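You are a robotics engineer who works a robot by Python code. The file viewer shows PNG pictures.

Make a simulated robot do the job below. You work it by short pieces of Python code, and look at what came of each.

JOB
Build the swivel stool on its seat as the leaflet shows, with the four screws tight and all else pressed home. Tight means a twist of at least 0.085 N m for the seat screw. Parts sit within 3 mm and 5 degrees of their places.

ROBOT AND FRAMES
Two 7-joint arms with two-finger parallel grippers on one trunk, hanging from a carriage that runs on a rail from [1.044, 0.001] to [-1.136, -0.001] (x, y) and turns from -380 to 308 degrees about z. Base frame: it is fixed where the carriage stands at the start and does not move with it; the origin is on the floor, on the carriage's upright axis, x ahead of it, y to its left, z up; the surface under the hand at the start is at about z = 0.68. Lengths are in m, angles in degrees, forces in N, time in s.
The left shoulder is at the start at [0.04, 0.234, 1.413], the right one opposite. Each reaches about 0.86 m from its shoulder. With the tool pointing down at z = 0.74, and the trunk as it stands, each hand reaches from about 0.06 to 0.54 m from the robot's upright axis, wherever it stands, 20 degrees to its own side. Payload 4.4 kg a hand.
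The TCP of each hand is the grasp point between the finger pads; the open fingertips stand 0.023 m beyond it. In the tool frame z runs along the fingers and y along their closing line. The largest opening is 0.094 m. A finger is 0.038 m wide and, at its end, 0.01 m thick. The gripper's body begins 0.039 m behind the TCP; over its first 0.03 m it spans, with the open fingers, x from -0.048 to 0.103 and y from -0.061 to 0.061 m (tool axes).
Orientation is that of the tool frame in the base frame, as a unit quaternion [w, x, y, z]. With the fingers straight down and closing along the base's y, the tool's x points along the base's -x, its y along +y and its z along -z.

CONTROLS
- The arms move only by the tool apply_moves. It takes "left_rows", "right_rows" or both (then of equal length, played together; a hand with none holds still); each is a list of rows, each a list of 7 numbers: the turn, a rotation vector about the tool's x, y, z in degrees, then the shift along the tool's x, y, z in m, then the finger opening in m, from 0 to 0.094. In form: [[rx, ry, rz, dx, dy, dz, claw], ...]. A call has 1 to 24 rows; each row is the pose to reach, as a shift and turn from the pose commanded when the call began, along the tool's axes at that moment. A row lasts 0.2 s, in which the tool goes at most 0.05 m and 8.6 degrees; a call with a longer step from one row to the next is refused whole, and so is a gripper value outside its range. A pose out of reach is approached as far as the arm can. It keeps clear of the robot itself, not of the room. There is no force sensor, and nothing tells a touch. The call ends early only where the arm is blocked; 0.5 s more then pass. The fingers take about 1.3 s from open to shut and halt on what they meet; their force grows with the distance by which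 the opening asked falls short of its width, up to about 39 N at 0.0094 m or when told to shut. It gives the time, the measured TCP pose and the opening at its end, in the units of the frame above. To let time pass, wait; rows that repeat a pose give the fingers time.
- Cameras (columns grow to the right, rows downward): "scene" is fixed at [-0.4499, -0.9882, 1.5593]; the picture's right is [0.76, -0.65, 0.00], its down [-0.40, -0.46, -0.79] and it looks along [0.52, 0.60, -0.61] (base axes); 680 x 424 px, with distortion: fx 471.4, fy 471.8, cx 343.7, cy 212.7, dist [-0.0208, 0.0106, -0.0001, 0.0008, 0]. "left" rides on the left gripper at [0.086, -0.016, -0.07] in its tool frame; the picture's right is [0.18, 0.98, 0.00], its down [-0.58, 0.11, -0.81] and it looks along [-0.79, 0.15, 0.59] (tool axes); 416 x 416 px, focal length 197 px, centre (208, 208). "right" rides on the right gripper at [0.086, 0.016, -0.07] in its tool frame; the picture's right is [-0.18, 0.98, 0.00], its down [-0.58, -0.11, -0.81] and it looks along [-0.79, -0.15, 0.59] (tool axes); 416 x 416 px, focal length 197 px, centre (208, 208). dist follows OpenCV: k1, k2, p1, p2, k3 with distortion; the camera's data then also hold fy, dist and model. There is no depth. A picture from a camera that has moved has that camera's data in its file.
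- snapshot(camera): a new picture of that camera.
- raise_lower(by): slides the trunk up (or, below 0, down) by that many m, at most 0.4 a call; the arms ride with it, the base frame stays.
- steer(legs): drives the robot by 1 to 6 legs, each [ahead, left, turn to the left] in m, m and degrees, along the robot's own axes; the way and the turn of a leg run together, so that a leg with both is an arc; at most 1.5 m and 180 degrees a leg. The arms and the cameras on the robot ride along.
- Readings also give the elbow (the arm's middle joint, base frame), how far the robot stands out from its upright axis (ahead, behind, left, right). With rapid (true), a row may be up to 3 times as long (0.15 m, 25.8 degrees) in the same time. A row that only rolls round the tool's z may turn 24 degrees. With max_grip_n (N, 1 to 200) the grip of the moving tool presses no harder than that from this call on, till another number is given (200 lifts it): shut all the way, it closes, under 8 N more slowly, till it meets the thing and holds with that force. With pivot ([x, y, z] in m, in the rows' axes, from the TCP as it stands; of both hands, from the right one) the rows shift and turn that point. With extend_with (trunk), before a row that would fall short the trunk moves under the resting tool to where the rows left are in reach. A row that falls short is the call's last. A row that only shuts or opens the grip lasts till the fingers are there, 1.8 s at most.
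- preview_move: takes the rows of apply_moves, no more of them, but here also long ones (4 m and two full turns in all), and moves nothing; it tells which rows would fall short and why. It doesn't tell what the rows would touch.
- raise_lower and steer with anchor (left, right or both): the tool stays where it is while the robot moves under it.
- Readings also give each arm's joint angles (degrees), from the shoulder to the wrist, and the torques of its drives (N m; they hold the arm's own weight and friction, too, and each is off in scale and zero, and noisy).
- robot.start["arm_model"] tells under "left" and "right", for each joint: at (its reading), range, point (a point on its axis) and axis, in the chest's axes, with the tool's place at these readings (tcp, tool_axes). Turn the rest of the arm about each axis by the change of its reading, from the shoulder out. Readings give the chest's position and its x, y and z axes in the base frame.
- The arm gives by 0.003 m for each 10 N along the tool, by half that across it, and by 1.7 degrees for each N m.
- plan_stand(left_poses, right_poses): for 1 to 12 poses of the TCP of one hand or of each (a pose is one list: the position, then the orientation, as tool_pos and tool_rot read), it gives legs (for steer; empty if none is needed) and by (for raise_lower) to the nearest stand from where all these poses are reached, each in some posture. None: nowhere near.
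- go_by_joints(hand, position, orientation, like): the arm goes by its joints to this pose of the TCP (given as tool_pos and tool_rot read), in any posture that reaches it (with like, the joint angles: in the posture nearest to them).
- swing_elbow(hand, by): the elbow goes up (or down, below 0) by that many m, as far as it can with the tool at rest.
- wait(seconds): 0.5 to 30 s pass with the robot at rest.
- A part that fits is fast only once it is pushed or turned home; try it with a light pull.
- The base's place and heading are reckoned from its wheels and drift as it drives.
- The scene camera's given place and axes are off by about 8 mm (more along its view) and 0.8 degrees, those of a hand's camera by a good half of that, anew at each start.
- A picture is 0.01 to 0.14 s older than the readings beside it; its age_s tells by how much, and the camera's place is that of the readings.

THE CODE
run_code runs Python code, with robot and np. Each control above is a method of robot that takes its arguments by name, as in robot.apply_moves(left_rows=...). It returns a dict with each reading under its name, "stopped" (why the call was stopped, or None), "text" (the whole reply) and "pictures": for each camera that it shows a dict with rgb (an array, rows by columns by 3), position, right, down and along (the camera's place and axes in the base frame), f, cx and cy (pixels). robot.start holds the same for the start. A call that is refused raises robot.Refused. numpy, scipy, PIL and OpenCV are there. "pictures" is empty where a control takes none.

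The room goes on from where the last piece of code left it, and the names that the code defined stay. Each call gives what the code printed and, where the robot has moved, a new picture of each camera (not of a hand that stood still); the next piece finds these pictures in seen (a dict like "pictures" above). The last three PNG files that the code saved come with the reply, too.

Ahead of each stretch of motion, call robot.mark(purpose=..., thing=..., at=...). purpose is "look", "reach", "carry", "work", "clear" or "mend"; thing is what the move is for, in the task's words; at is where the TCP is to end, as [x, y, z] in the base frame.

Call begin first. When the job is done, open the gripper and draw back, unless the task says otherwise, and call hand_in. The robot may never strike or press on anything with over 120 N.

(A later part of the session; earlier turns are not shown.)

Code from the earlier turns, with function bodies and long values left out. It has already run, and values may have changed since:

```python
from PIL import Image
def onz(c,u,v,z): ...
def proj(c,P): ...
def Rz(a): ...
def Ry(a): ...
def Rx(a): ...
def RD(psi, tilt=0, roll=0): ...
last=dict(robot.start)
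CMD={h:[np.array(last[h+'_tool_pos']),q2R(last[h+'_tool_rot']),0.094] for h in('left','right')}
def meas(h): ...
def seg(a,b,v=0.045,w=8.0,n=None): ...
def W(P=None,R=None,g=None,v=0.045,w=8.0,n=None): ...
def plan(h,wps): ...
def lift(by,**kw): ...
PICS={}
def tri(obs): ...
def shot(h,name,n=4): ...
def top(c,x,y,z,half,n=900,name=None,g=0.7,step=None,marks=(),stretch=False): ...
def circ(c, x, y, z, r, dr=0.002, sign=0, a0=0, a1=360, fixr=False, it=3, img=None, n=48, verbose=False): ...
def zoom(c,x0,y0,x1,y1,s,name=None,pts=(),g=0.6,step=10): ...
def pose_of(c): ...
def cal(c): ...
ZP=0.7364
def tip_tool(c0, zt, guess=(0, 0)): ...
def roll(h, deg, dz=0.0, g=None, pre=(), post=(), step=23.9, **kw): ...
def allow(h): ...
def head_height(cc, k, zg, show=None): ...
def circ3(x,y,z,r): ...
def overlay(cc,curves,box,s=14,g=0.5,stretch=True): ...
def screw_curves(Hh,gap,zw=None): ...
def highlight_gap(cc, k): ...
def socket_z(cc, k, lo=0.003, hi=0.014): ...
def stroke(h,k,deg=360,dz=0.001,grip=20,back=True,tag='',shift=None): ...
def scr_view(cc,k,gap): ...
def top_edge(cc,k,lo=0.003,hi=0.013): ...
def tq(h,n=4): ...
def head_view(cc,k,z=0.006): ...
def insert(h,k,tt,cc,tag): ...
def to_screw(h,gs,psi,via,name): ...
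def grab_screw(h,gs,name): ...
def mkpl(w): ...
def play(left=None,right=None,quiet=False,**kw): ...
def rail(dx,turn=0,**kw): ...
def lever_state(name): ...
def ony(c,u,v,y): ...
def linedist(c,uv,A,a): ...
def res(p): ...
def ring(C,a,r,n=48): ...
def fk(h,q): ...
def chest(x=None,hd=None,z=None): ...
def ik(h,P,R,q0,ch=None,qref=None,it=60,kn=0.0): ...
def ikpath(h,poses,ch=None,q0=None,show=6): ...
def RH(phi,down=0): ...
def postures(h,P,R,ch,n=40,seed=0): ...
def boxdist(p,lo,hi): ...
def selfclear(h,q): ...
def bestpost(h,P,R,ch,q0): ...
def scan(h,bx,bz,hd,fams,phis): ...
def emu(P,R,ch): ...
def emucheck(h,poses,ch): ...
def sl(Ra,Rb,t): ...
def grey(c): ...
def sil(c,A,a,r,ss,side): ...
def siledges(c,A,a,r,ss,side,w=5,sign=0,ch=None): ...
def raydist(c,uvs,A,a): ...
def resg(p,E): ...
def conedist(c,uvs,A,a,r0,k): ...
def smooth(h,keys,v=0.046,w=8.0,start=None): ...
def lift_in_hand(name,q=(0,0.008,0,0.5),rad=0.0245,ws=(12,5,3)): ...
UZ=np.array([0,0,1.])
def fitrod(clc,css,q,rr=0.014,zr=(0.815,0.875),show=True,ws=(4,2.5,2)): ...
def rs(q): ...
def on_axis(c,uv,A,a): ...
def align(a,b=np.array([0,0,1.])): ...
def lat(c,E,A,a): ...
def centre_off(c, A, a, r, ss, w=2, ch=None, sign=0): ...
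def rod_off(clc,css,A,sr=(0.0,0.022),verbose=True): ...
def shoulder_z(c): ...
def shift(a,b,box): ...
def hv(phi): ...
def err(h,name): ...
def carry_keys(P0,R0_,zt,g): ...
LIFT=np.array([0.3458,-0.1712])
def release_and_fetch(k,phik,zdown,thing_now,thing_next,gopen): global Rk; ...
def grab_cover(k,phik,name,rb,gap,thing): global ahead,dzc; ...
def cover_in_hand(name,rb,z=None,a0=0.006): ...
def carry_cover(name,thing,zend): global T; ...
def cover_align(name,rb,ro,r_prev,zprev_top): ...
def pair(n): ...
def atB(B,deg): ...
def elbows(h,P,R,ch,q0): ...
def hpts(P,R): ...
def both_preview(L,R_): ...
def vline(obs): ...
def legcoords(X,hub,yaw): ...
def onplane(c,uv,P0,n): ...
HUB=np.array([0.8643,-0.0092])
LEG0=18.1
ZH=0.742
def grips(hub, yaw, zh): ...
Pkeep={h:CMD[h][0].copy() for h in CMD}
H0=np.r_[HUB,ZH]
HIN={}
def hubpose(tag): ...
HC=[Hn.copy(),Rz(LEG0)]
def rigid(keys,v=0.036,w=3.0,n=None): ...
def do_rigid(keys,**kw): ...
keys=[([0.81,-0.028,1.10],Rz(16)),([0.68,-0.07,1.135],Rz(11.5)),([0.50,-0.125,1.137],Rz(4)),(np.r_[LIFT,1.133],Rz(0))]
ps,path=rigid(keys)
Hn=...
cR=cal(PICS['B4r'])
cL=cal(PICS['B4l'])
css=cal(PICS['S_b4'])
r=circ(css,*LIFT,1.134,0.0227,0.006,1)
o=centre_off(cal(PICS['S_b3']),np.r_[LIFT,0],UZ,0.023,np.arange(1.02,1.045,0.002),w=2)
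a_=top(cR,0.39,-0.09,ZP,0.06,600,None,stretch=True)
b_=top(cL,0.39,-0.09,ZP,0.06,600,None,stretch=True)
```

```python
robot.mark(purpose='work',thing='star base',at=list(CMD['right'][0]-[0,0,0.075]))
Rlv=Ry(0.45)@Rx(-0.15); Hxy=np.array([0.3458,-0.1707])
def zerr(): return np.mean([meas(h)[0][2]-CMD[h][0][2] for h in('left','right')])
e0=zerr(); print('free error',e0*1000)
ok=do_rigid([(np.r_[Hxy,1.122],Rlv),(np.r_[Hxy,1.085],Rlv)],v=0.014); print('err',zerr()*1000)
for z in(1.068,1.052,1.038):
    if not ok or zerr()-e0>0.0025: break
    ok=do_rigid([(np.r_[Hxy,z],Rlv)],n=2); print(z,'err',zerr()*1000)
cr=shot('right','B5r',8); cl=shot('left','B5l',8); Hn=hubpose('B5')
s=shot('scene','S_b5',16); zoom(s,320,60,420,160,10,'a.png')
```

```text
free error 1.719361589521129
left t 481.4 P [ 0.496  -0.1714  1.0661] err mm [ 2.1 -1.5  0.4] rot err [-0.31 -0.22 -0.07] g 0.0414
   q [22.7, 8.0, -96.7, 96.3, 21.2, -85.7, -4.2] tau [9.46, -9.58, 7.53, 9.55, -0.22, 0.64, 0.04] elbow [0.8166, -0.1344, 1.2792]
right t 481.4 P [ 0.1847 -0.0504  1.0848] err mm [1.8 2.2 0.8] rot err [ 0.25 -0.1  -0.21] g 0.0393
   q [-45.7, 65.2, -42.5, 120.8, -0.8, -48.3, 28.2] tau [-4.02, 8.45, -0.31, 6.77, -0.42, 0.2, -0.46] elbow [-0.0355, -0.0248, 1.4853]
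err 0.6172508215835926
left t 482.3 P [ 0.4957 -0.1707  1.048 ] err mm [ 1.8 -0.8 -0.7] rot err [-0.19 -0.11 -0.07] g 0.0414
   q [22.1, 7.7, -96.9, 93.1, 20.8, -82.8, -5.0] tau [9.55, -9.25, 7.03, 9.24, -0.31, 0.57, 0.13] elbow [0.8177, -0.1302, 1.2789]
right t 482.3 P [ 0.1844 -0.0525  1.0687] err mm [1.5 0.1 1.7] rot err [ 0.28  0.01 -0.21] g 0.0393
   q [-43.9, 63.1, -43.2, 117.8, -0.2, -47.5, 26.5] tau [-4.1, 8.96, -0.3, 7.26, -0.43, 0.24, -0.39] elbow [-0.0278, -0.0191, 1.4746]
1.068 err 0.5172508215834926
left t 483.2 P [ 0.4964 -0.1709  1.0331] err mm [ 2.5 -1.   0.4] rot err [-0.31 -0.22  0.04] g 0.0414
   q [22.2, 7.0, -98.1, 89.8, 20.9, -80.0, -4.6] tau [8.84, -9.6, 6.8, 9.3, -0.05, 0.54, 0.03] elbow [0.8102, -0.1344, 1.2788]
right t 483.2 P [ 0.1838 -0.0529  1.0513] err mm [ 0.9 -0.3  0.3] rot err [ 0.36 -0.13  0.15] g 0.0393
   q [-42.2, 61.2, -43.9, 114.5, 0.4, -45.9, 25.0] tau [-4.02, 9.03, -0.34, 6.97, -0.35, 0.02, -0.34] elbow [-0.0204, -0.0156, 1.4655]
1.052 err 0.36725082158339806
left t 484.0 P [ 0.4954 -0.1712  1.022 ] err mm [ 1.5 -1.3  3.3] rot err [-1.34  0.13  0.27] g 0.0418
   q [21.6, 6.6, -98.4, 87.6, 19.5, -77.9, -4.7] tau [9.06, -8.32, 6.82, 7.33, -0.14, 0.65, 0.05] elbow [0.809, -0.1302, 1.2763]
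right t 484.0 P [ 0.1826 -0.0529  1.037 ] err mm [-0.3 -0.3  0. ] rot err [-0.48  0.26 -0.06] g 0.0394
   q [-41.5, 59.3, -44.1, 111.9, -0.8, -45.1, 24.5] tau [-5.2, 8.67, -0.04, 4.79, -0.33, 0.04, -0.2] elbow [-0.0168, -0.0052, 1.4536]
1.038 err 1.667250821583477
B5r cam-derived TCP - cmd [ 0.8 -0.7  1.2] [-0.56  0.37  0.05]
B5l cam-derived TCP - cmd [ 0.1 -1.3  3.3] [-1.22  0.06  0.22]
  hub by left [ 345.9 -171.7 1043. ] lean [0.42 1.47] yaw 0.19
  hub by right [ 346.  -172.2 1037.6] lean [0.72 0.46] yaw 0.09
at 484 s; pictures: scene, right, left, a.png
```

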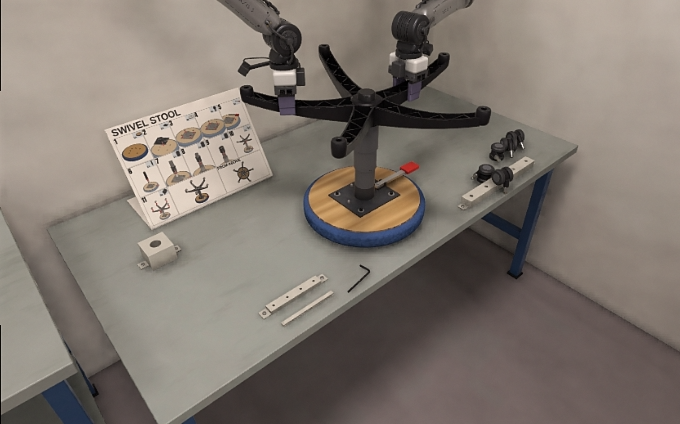

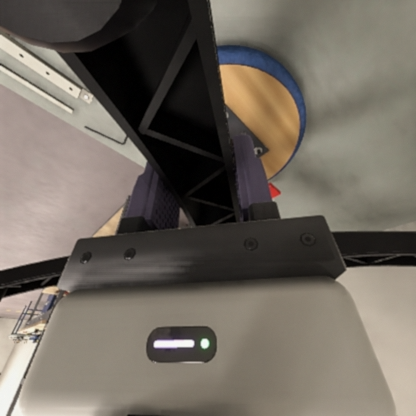

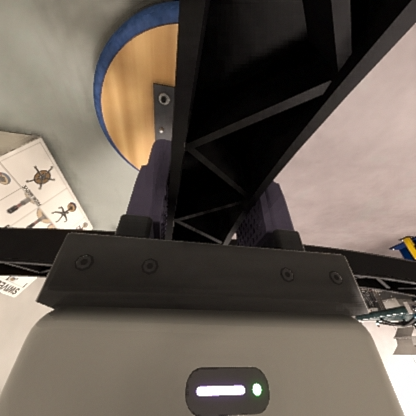

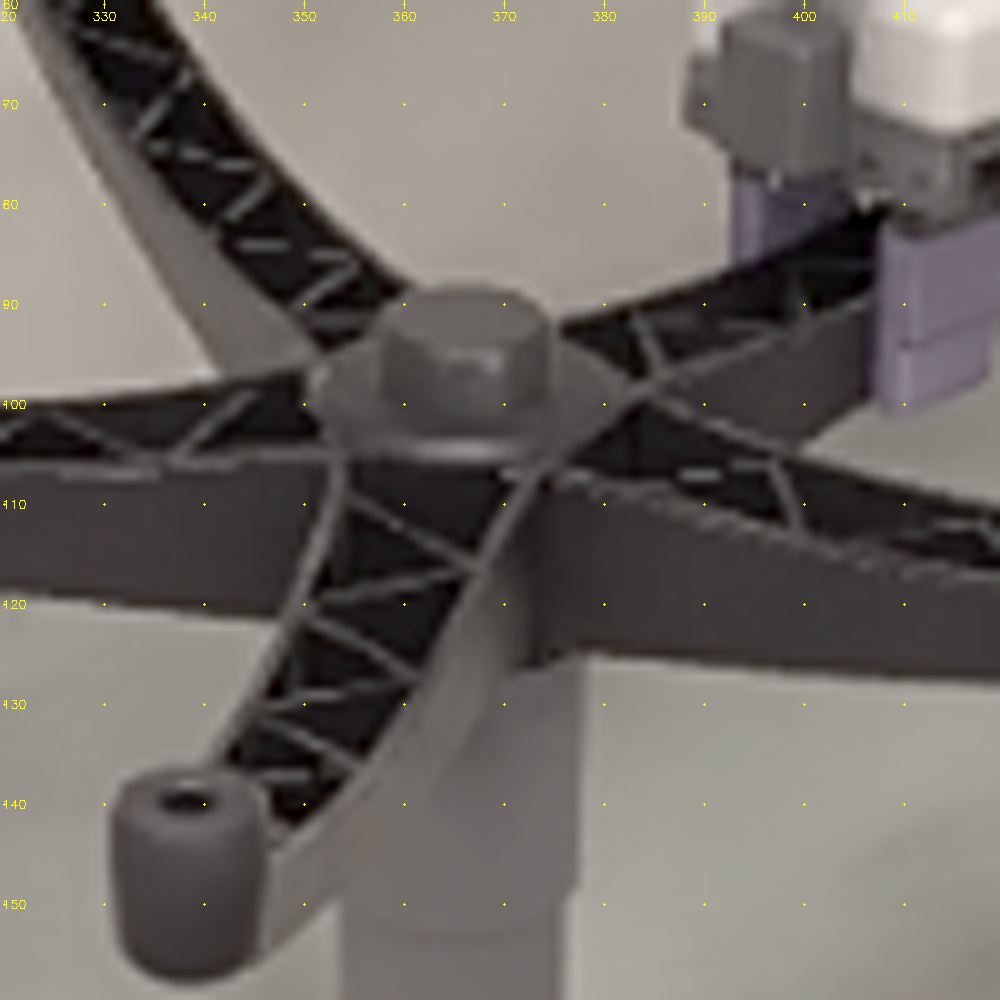

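```python
def tips_scene(s,guess,verbose=True):
    c=cal(s); out=[]
    for k in range(5):
        X=np.r_[LIFT,guess]+0.297*hv(72*k); u=proj(c,X)[0]; I=grey(s)
        x0,y0=int(round(u[0])),int(round(u[1])); sub=I[max(0,y0-4):y0+5,x0-6:x0+7]; 
        if sub.size==0: continue
        out.append((k,u))
    return out
zH=HC[0][2]
ok=do_rigid([(np.r_[Hxy,zH-0.007],Rlv)],n=3); print('err',zerr()*1000)
cr=shot('right','B6r',8); cl=shot('left','B6l',8); Hn=hubpose('B6')
s=shot('scene','S_b6',16)
print('hub shift px',shift(PICS['S_b5'],s,(345,98,385,125)))
for nm,box in(('near tip',(328,132,350,160)),('right tip',(472,100,494,130)),('far tip',(315,40,335,62))): print(nm,shift(PICS['S_b5'],s,box))
c=cal(s); Image.fromarray(overlay(c,[ring(np.r_[LIFT,1.078]+0.297*hv(72*k),UZ,0.0055,16) for k in range(5)]+[ring(np.r_[LIFT,1.038],UZ,0.036)],(230,30,500,170),5)).save('a.png')
for k,box in(('r',(120,20,230,215)),('l',(190,20,300,215))): print(k,'shift of the leg in the picture',shift(PICS['B2'+k],PICS['B6'+k],box))
```

```text
left t 484.8 P [ 0.496  -0.1703  1.0202] err mm [ 2.1 -0.4  8.5] rot err [-1.34  0.93  0.04] g 0.0418
   q [21.5, 7.0, -98.3, 87.6, 19.4, -76.9, -4.9] tau [7.1, -6.22, 5.58, 2.88, -0.26, 1.2, 0.03] elbow [0.8114, -0.129, 1.2782]
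right t 484.8 P [ 0.1831 -0.0535  1.0366] err mm [ 0.2 -0.9  6.6] rot err [-0.66  0.08  0.05] g 0.0394
   q [-41.5, 59.0, -44.0, 111.5, -1.1, -44.6, 24.5] tau [-3.29, 6.3, 0.2, 3.37, -0.23, 0.57, -0.27] elbow [-0.0144, -0.0042, 1.4541]
err 7.567250821583382
B6r cam-derived TCP - cmd [-0.  -1.1  8.9] [-0.67  0.06  0.02]
B6l cam-derived TCP - cmd [ 0.3 -0.1  8. ] [-1.19  0.7   0.13]
  hub by left [ 346.6 -170.2 1042.8] lean [1.14 1.45] yaw 0.02
  hub by right [ 346.  -172.6 1038.8] lean [0.47 0.61] yaw 0.13
hub shift px [-0.2436382   0.41858196]
near tip [-0.12403545  0.36488518]
right tip [-0.383187    0.37334007]
far tip [-0.08409245  0.46763945]
r shift of the leg in the picture [-0.41802752 -1.4593431 ]
l shift of the leg in the picture [0.7065784 1.7714808]
at 485 s; pictures: scene, a.png
```

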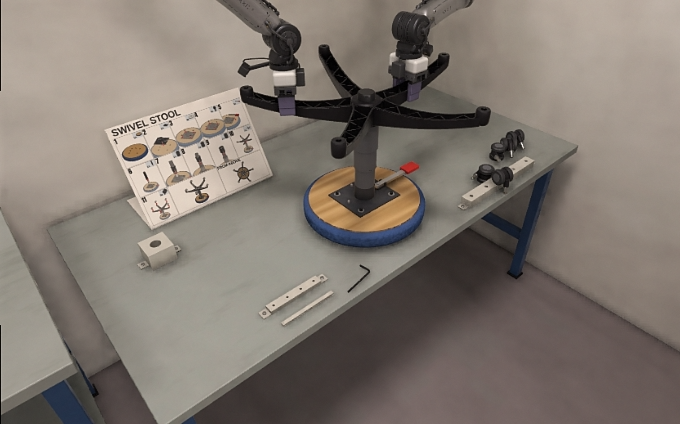

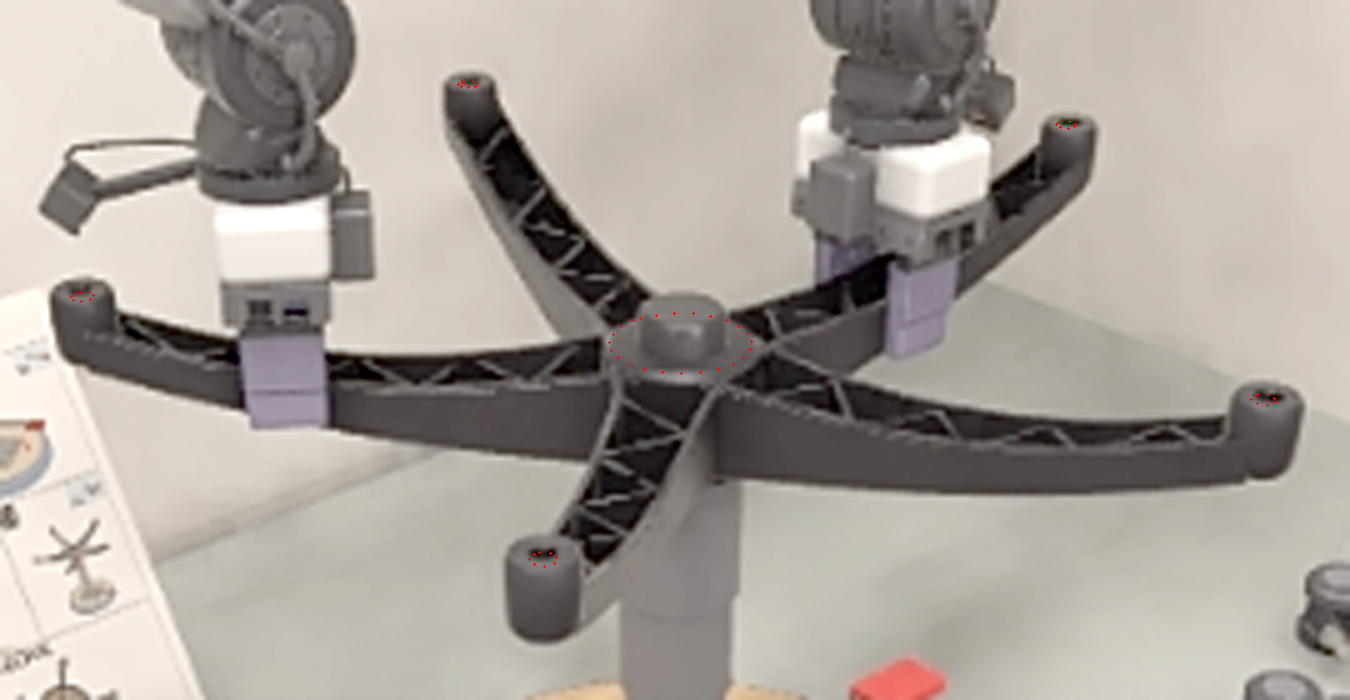

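```python
ok=do_rigid([(np.r_[Hxy,HC[0][2]+0.0095],Rlv)],n=3); print('err',zerr()*1000)
s=shot('scene','S_b7',16)
print('hub shift px',shift(PICS['S_b6'],s,(345,98,385,125)),'seat',shift(PICS['S_b6'],s,(385,190,432,250)))
for nm,box in(('near tip',(328,132,350,160)),('right tip',(472,100,494,130)),('far tip',(315,40,335,62))): print(nm,shift(PICS['S_b6'],s,box))
zoom(s,465,120,545,200,14,'a.png')
zoom(PICS['B3l'],270,80,380,200,9,'b.png',g=0.45); zoom(PICS['B3r'],0,90,140,220,8,'c.png',g=0.45)
```

```text
left t 485.6 P [ 0.4963 -0.1704  1.0204] err mm [ 2.4 -0.5 -0.8] rot err [-1.11  0.01  0.04] g 0.0418
   q [21.5, 6.7, -98.3, 87.6, 19.5, -77.9, -4.8] tau [9.95, -7.44, 6.93, 8.33, 0.28, -0.49, 0.09] elbow [0.807, -0.1328, 1.2768]
right t 485.6 P [ 0.1832 -0.0537  1.0369] err mm [ 0.3 -1.1 -2.6] rot err [-0.44  0.37  0.16] g 0.0394
   q [-41.4, 59.2, -44.1, 111.9, -0.7, -45.4, 24.3] tau [-5.39, 11.52, 0.25, 6.88, -0.17, -0.47, -0.26] elbow [-0.0164, -0.0065, 1.4548]
err -1.6827491784167092
hub shift px [ 0.16956964 -0.01576982] seat [ 0.02729639 -0.0011838 ]
near tip [ 0.15272288 -0.01937598]
right tip [0.12535715 0.10019787]
far tip [ 0.05828579 -0.07730643]
at 486 s; pictures: scene, a.png, b.png, c.png
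```

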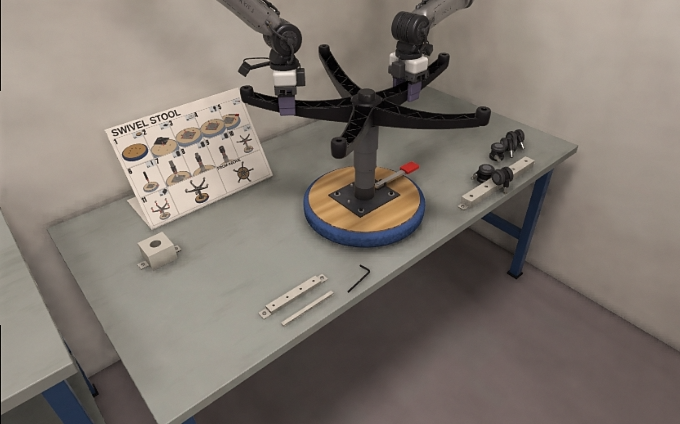

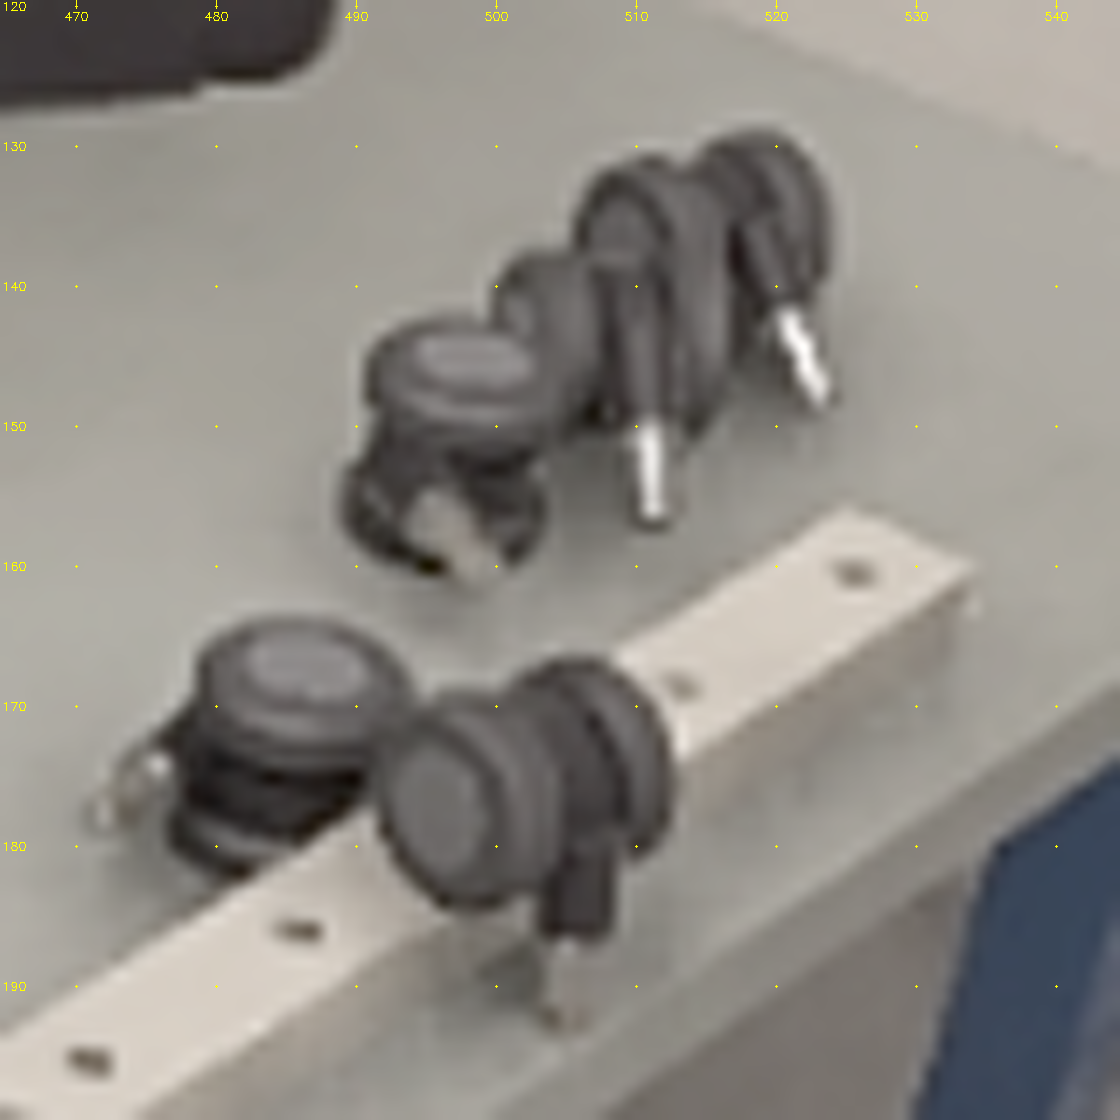

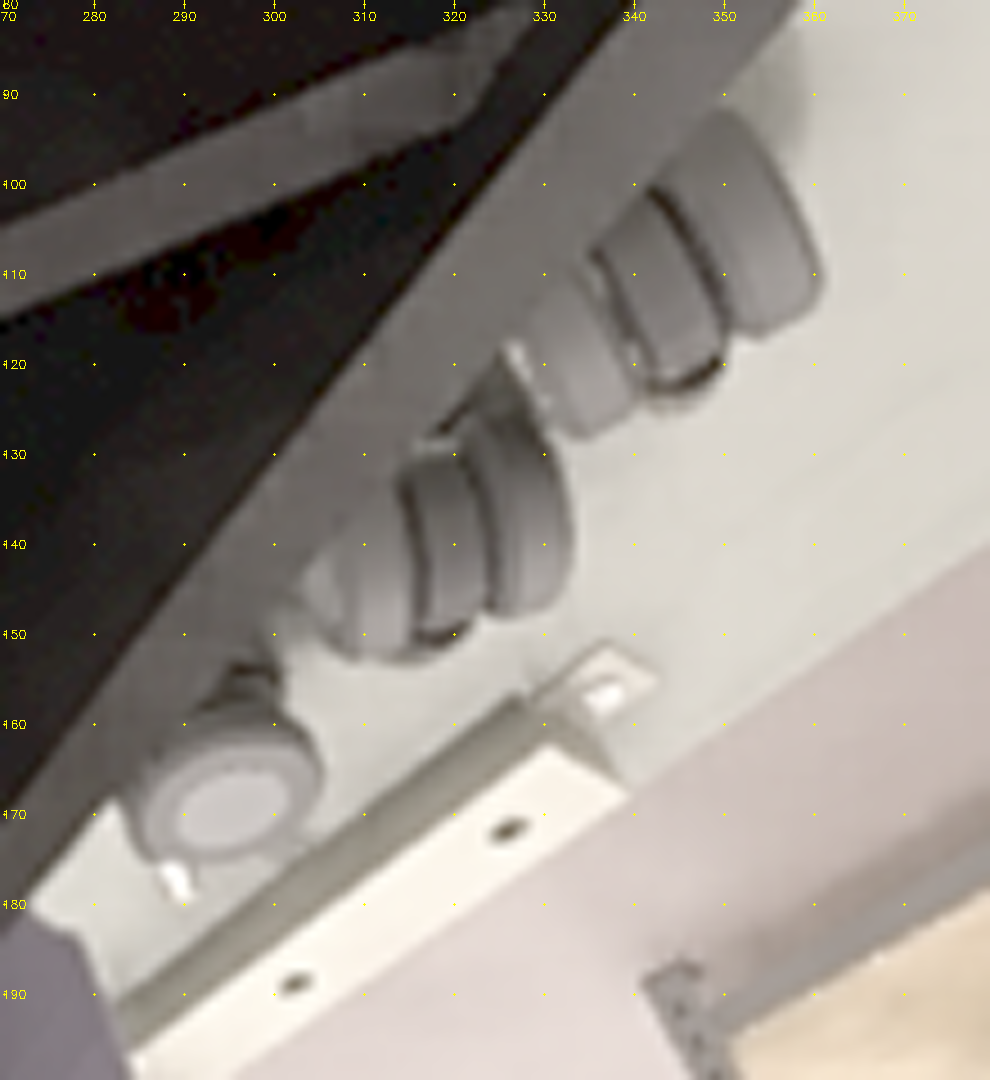

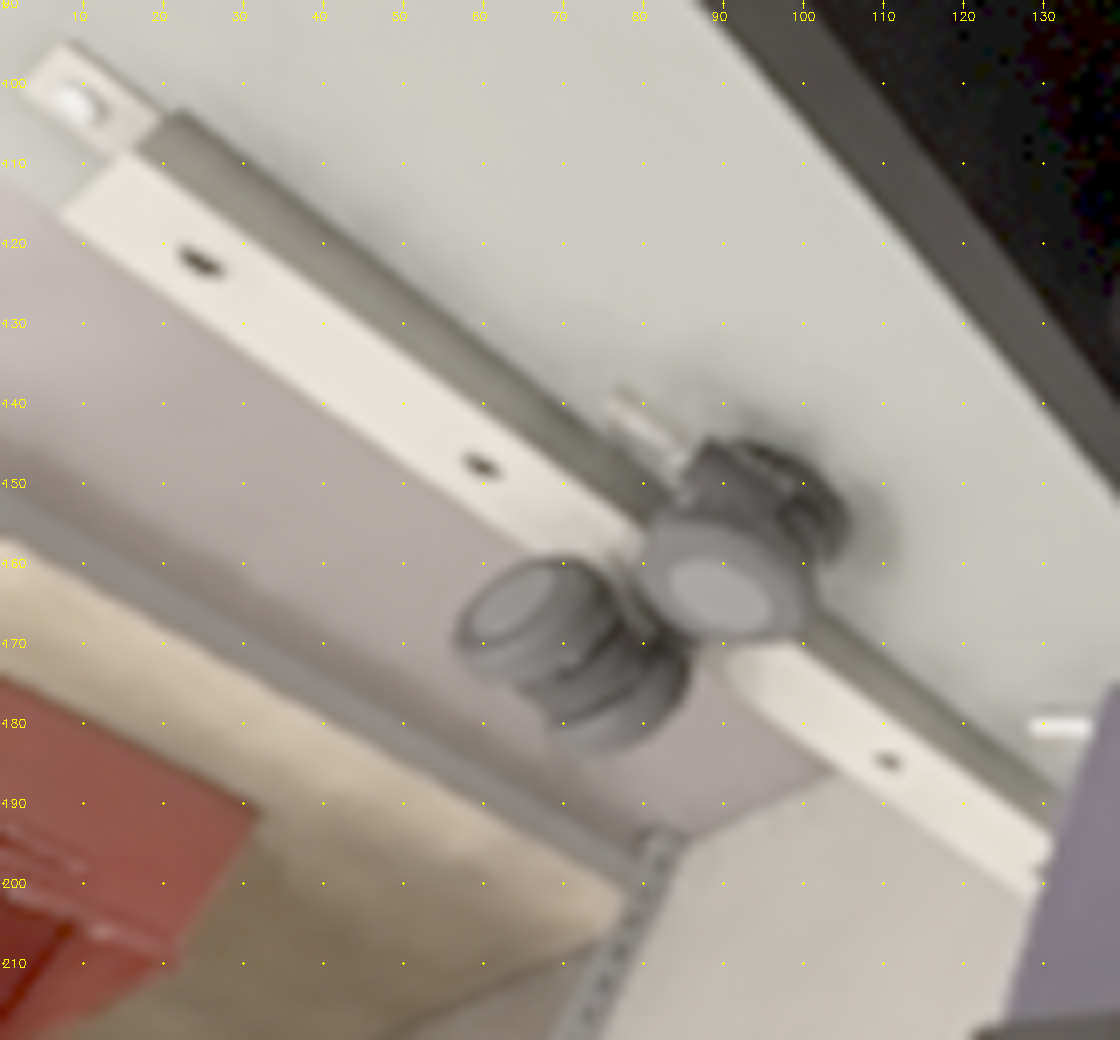

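```python
ok=do_rigid([(np.r_[Hxy,HC[0][2]+0.0012],Rlv)],n=1); print('err',zerr()*1000)
s=shot('scene','S_b8',16)
print('hub shift px',shift(PICS['S_b6'],s,(345,98,385,125)),'seat',shift(PICS['S_b6'],s,(385,190,432,250)))
# casters: positions from the views so far
css=cal(s); cBl=cal(PICS['B3l']); cBr=cal(PICS['B3r']); c1f=cal(PICS['C1f']); c3=cal(PICS['C3e']); c2=cal(PICS['C1h'])
zoom(PICS['C1h'],350,0,416,100,12,'a.png',g=0.5); zoom(PICS['C2e'],330,0,416,130,9,'b.png',g=0.5); zoom(PICS['C3e'],325,30,416,170,9,'c.png',g=0.5)
```

```text
left t 486.4 P [ 0.4963 -0.171   1.0212] err mm [ 2.4 -1.1 -1.2] rot err [-1.   -0.22 -0.07] g 0.0418
   q [21.6, 6.5, -98.4, 87.3, 19.6, -78.1, -4.9] tau [10.82, -8.46, 8.26, 8.71, 0.0, -0.19, 0.05] elbow [0.8071, -0.1299, 1.2762]
right t 486.4 P [ 0.1838 -0.0508  1.0381] err mm [ 0.9  1.8 -2.6] rot err [-0.26  0.55  0.16] g 0.0393
   q [-41.4, 59.1, -44.1, 111.9, -0.6, -45.5, 24.3] tau [-5.86, 10.53, -0.38, 7.33, -0.07, -0.41, -0.12] elbow [-0.0158, -0.0107, 1.4521]
err -1.8827491784166872
hub shift px [ 0.2311566  -0.10996296] seat [ 0.03229094 -0.05461512]
at 487 s; pictures: scene, a.png, b.png, c.png
```

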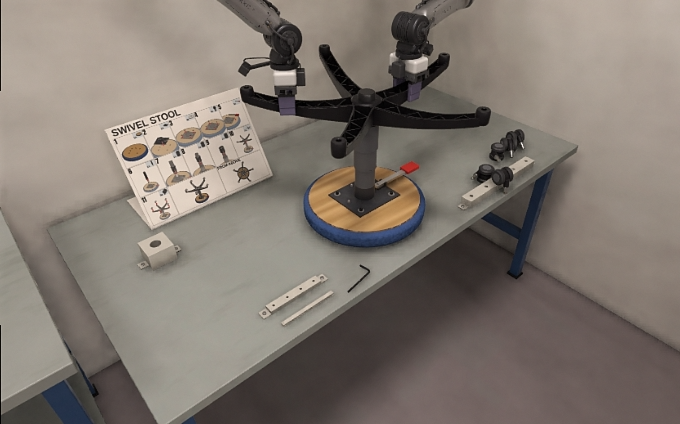

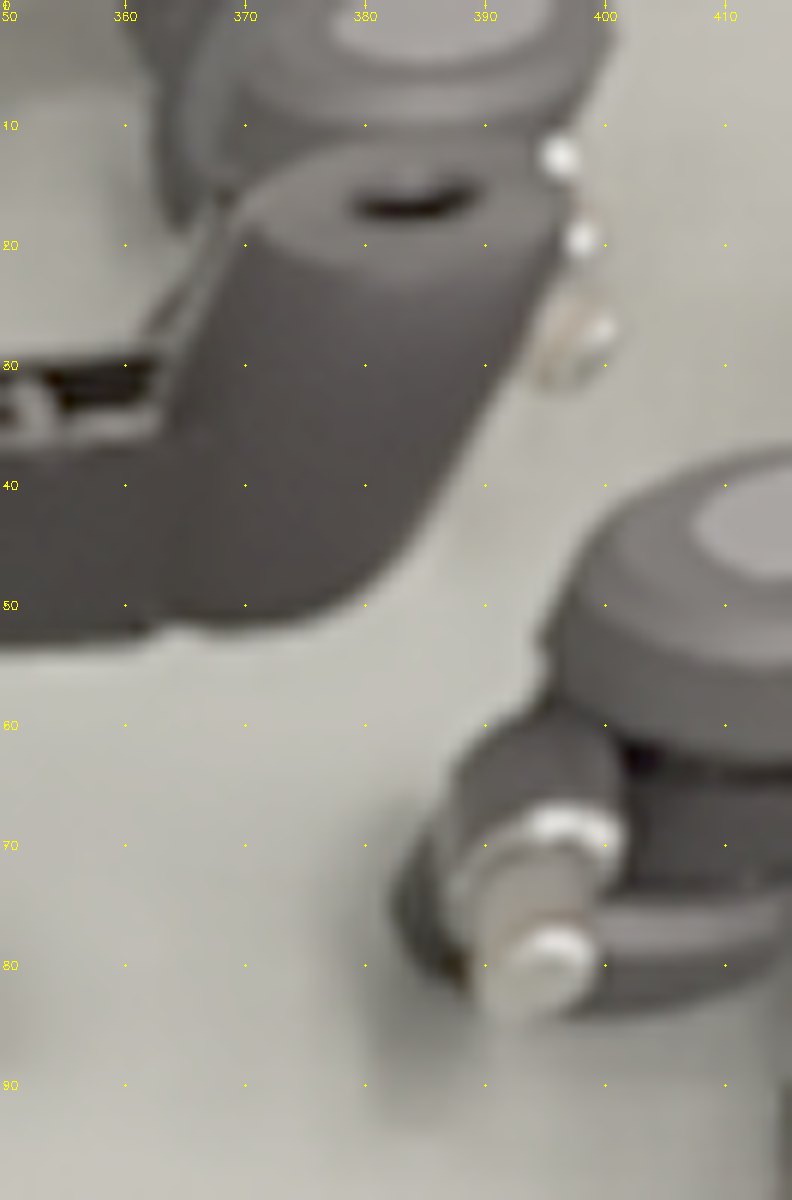

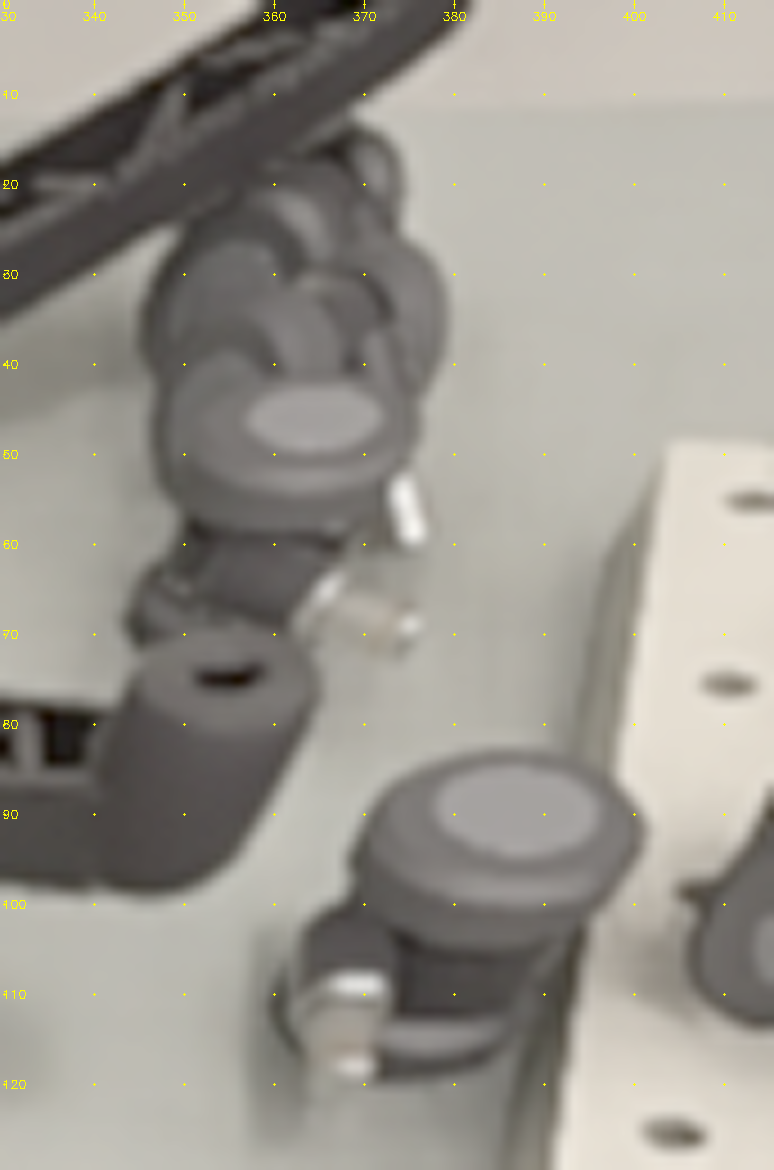

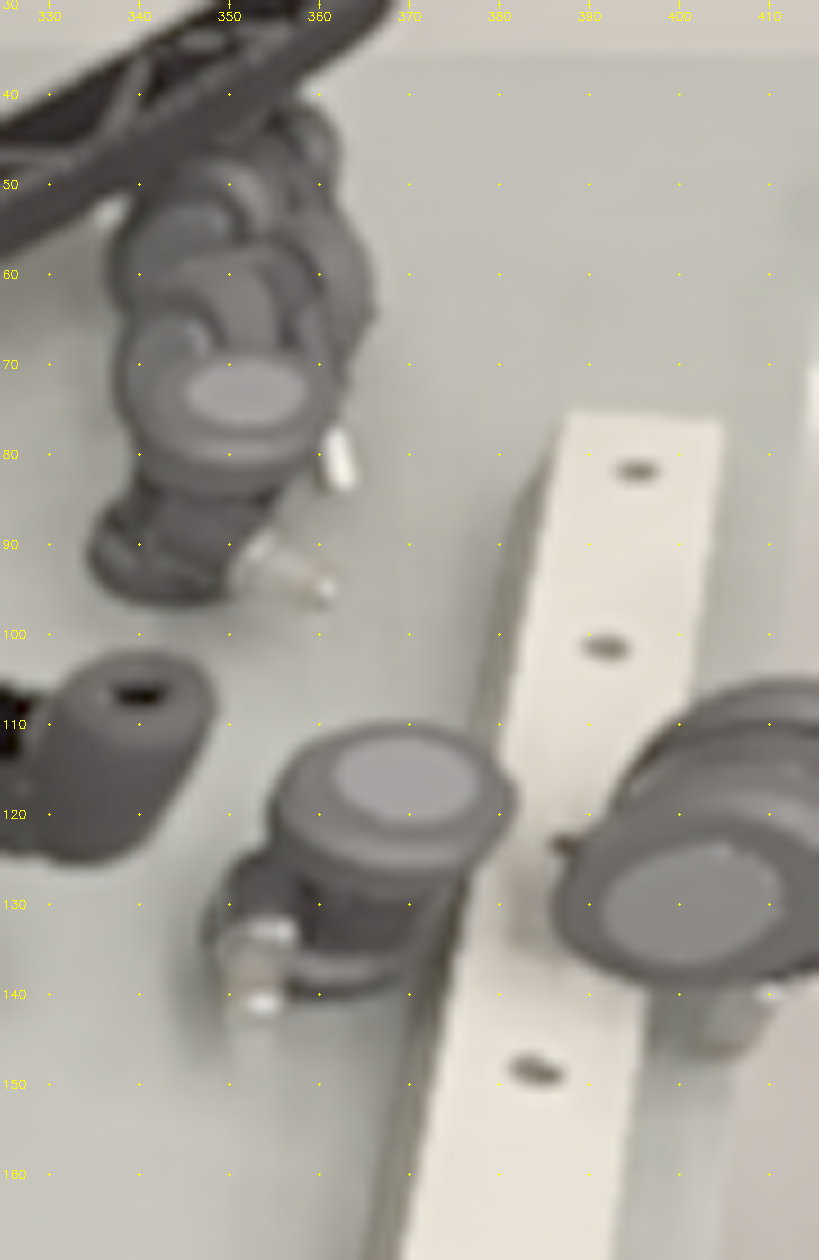

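```python
c1d=cal(PICS['C1d']); c2e=cal(PICS['C2e']); c1h=cal(PICS['C1h'])
F={'K1 near cap':[(css,(495.8,177.3)),(c1f,(380,157.3)),(c1d,(346.5,144.5)),(c3,(401.3,130)),(cBr,(63.8,165.3))],
'K1 tip':[(css,(504.5,192)),(c1f,(385.3,168)),(c3,(404.5,145.5))],
'K1 collar':[(css,(505.5,186.5)),(c3,(409,140))],
'K2 cap':[(css,(486.3,167.3)),(c1f,(353.7,143.3)),(c3,(369.6,116)),(c2e,(386.8,89.5)),(cBr,(89.5,163.7))],
'K2 tip':[(css,(472,177.5)),(c1f,(339.3,163.5)),(c3,(352.5,142)),(c2e,(367.5,119.5)),(c1h,(394,80.3)),(cBr,(76.8,140))],
'K2 collar':[(css,(475,175)),(c3,(353.3,134.5)),(c2e,(367.7,111)),(c1h,(394.3,72)),(cBr,(85,146.5))],
'K3 cap':[(css,(498.3,145.3)),(c1f,(340.3,101.3)),(c3,(351.8,73)),(c2e,(364.5,46)),(cBl,(295,169.3))],
'K3 tip':[(css,(498.5,159.5)),(c3,(360.3,95.5)),(c2e,(374.5,70)),(c1f,(348,120.5))],
'K3 collar':[(css,(496,156.5)),(c3,(352.5,91.5)),(c2e,(365,66.5)),(c1f,(341.3,117))],
'K4 tip':[(css,(511.3,156.3)),(c3,(363,83.5)),(c2e,(375.7,59.5)),(c1f,(351,108.3))],
'K4 collar':[(css,(510.7,149.5)),(c3,(361.8,77)),(c2e,(374,52.5)),(c1f,(350,100))],
'K5 tip':[(css,(523.3,148)),(c1d,(333,93.3))],'K5 collar':[(css,(520.5,141.7)),(c1d,(331.7,90))],
'stand h1':[(css,(471,195.3)),(cBr,(24.6,122.5))],'stand h2':[(css,(485.8,186)),(cBr,(59.8,147.8)),(c3,(384,148.5))],'stand h4':[(css,(513,168.7)),(c3,(391.8,101.5)),(cBl,(302.5,188.7))],'stand h5':[(css,(525.5,160.5)),(c3,(395.3,82)),(cBl,(326,171.8))]}
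FX={}
for k,v in F.items():
    X,r=tri(v); FX[k]=X; print(k,X.round(4),np.abs(np.array(r)).max().round(1))
print('K2 cap radius',circ(c3,*FX['K2 cap'],0.016,0.005,-1),circ(cBr,*FX['K2 cap'],0.016,0.005,-1))
top(cBl,0.94,-0.28,0.71,0.12,900,'a.png',g=0.5,stretch=True); top(cBr,0.75,-0.33,0.735,0.09,900,'b.png',g=0.5,stretch=True)
```

```text
K1 near cap [ 0.7207 -0.373   0.7284] 1.0
K1 tip [ 0.7352 -0.404   0.6812] 0.3
K1 collar [ 0.7344 -0.4022  0.6994] 0.9
K2 cap [ 0.7502 -0.316   0.7261] 0.5
K2 tip [ 0.6984 -0.3029  0.7017] 0.9
K2 collar [ 0.7181 -0.3007  0.703 ] 1.1
K3 cap [ 0.8941 -0.2595  0.7274] 0.7
K3 tip [ 0.8554 -0.2949  0.7012] 0.4
K3 collar [ 0.8686 -0.2762  0.6997] 0.5
K4 tip [ 0.9344 -0.2973  0.6823] 0.4
K4 collar [ 0.9408 -0.2866  0.6982] 2.1
K5 tip [ 1.0158 -0.2938  0.682 ] 0.3
K5 collar [ 0.9984 -0.2852  0.7082] 0.6
stand h1 [ 0.6175 -0.3602  0.7024] 0.7
stand h2 [ 0.6927 -0.3605  0.7019] 0.5
stand h4 [ 0.8387 -0.36    0.7033] 0.8
stand h5 [ 0.913  -0.3601  0.7035] 0.7
K2 cap radius [ 0.75140697 -0.31656771  0.01422284  0.12470765] [ 0.75218484 -0.3184252   0.01410187  0.22559581]
at 487 s; pictures: a.png, b.png
```

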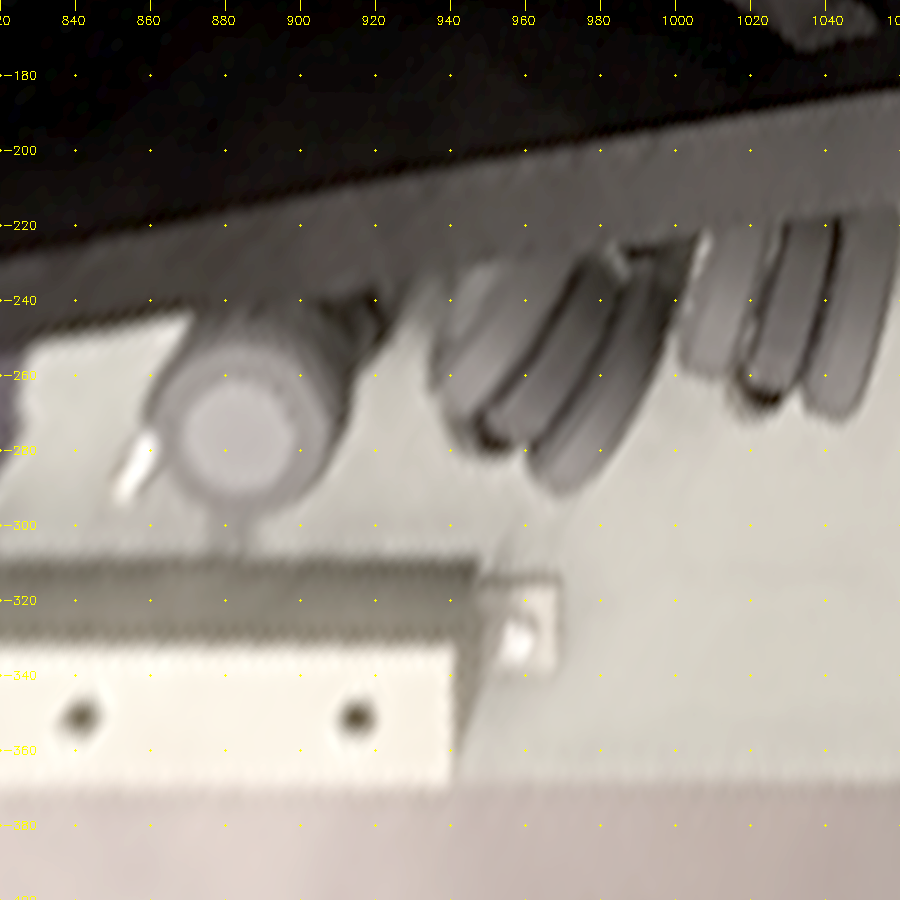

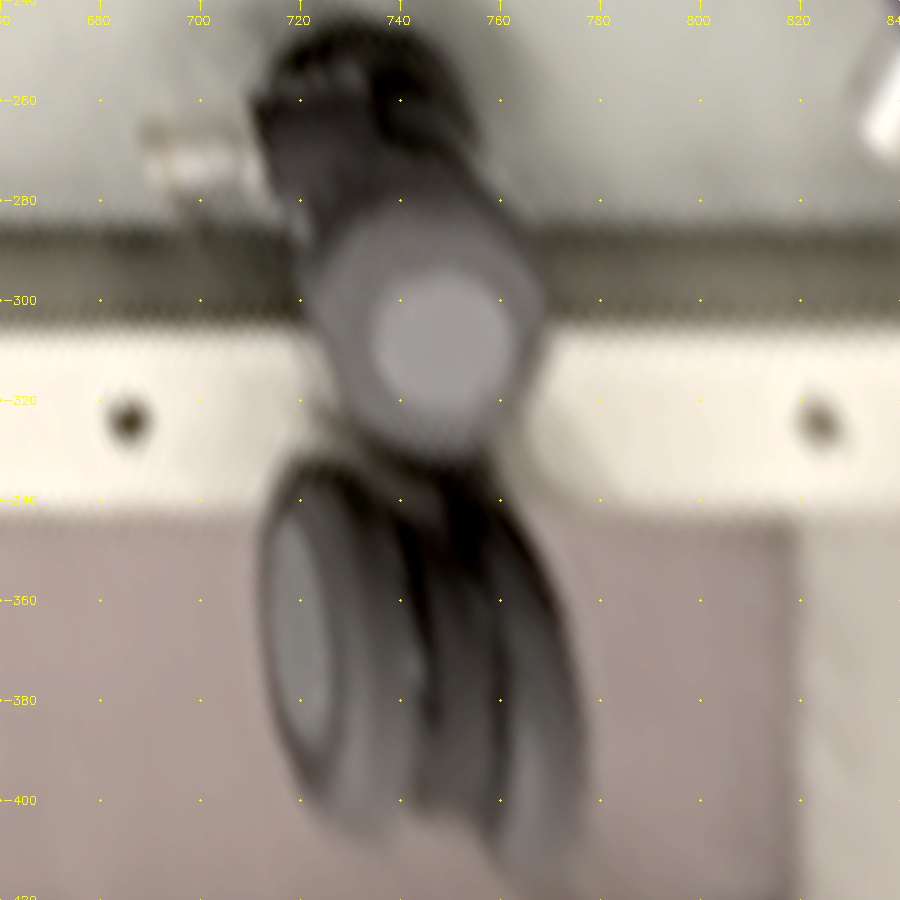

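```python
K1=np.array([0.743,-0.381,0.7284]); RK=RD(70); DZ=-0.205
PL,RL,_=CMD['left']; PR,RR,_=CMD['right']
pl=smooth('left',[(PL+[0.002,0,0.06],RL,0.066),(PL+[0.03,-0.04,0.115],sl(RL,RK,0.1),0.068),([0.65,-0.33,1.12],sl(RL,RK,0.6),0.07),(K1+[0,-0.01,0.095-DZ],RK,0.072)],start=(PL,RL,0.066))
pr=smooth('right',[(PR+[0,0,0.06],RR,0.066),(PR+[-0.03,-0.005,0.125],RR,0.066),([-0.11,-0.13,1.18],RD(-60),0.066)],start=(PR,RR,0.066))
pr=pr+[pr[-1]]*(len(pl)-len(pr)); print(len(pl))
chn=chest(z=1.6253+DZ)
extra=[emu(K1+[0,0,0.003],RK,chn)]
t=both_preview(pl+extra,pr+[pr[-1]]); print(t)
o=ikpath('left',pl,show=4)
if t.startswith('every'):
    robot.mark(purpose='clear',thing='star base',at=list(PL+[0,0,0.11]))
    ok=play(left=plan('left',[W(g=0.066,n=1)]),right=plan('right',[W(g=0.066,n=1)]),quiet=True)
    robot.mark(purpose='reach',thing='caster',at=list(K1))
    ok=ok and play(left=pl,right=pr)
    for h in('left','right'):
        p,r,pts,_=fk(h,last[h+'_joint angles']); C,Rc=chest(); print(h,(C+pts@Rc.T).round(2).tolist())
```

```text
16
every row is in reach
0 P [ 0.495 -0.17   1.067] q [ 23.   8. -97.  96.  22. -85.  -4.] err 0.000 elbow [ 0.82 -0.14  1.28] wrist [ 0.5  -0.17  1.23]
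5 P [ 0.574 -0.265  1.134] q [ 41.  18. -98. 107.  39. -85. -37.] err 0.000 elbow [ 0.9  -0.22  1.35] wrist [ 0.58 -0.26  1.3 ]
10 P [ 0.662 -0.339  1.115] q [  54.   25. -105.  100.   50.  -69.  -84.] err 0.000 elbow [ 0.95 -0.25  1.41] wrist [ 0.66 -0.34  1.28]
15 P [ 0.743 -0.391  1.028] q [  55.   23. -115.   77.   59.  -49. -137.] err 0.000 elbow [ 0.94 -0.26  1.41] wrist [ 0.74 -0.39  1.19]
left t 493.0 P [ 0.7471 -0.3928  1.0285] err mm [ 4.1 -1.8  0.1] rot err [0.09 0.07 0.05] g 0.0717
   q [54.8, 24.1, -113.5, 76.9, 59.4, -49.6, -138.2] tau [18.94, 0.87, 7.66, 1.65, -0.07, 0.04, 0.06] elbow [0.9458, -0.2554, 1.4138]
right t 493.0 P [-0.1102 -0.1291  1.1802] err mm [-0.2  0.9  0.2] rot err [-0.31 -0.08  0.25] g 0.0659
   q [21.6, 101.2, -110.0, 96.9, -26.0, 3.9, 91.4] tau [-1.23, 18.92, -0.22, -1.44, 0.04, -0.23, -0.09] elbow [-0.06, -0.1105, 1.6649]
left [[0.7, -0.01, 1.63], [0.77, 0.0, 1.63], [0.83, -0.07, 1.57], [0.94, -0.26, 1.41], [0.9, -0.31, 1.33], [0.75, -0.39, 1.19], [0.75, -0.39, 1.13]]
right [[0.38, -0.06, 1.63], [0.31, -0.08, 1.63], [0.2, -0.09, 1.65], [-0.06, -0.11, 1.66], [-0.1, -0.12, 1.56], [-0.11, -0.13, 1.34], [-0.11, -0.13, 1.28]]
at 493 s; pictures: scene, right, left
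```

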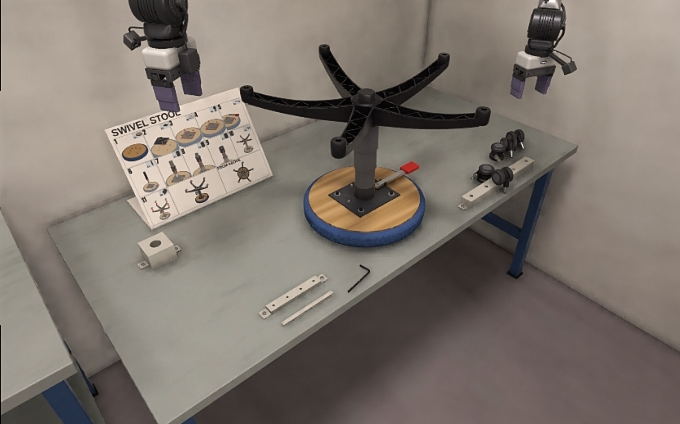

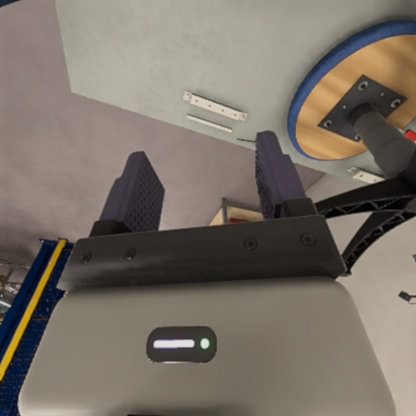

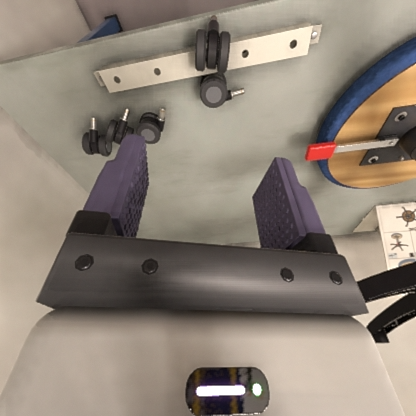

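```python
shot('left','K0',8); shot('right','K0r',8)
lift(DZ)
cl=shot('left','K1a',8)
zoom(PICS['K0'],70,5,260,165,7,'a.png',g=0.5); zoom(cl,0,0,416,260,3,'b.png',g=0.5,step=20); zoom(cl,150,0,310,200,6,'c.png',g=0.5)
```

```text
K0 cam-derived TCP - cmd [ 3.9 -1.6  0.2] [-0.05  0.12  0.1 ]
K0r cam-derived TCP - cmd [-1.2  0.1 -1.4] [-0.08  0.08  0.24]
t: 496.1
left_tool_pos: [0.7465, -0.3932, 0.8244]
left_tool_rot: [0.0, -0.574, 0.819, 0.001]
left_gripper_width: 0.0717
left_joint angles: [55.1, 23.8, -114.3, 76.6, 59.7, -49.1, -137.8]
left_joint torques: [18.46, -0.1, 7.85, 0.89, 0.03, 0.24, -0.06]
left_elbow: [0.943, -0.2599, 1.2083]
right_tool_pos: [-0.1122, -0.1299, 0.9751]
right_tool_rot: [0.002, 0.499, 0.867, -0.002]
right_gripper_width: 0.0659
right_joint angles: [21.7, 101.1, -110.2, 96.7, -24.5, 3.9, 89.9]
right_joint torques: [-0.82, 18.27, -0.35, -1.97, 0.08, -0.17, -0.08]
right_elbow: [-0.0633, -0.1131, 1.4629]
trunk travel left (down, up): [-0.56, 0.21]
robot x, y, heading: [0.5362, 0.0022, -80.4]
stands out: [0.535, 0.094, 0.442, 0.714]
chest position: [0.5352, 0.0006, 1.4232]
chest axes: [[0.1653, -0.9862, 0.0], [0.9862, 0.1653, 0.0], [0.0, 0.0, 1.0]]
K1a cam-derived TCP - cmd [-0.2  0.6 -1.2] [-0.17  0.04  0.17]
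at 496 s; pictures: scene, right, left, a.png, b.png, c.png
```

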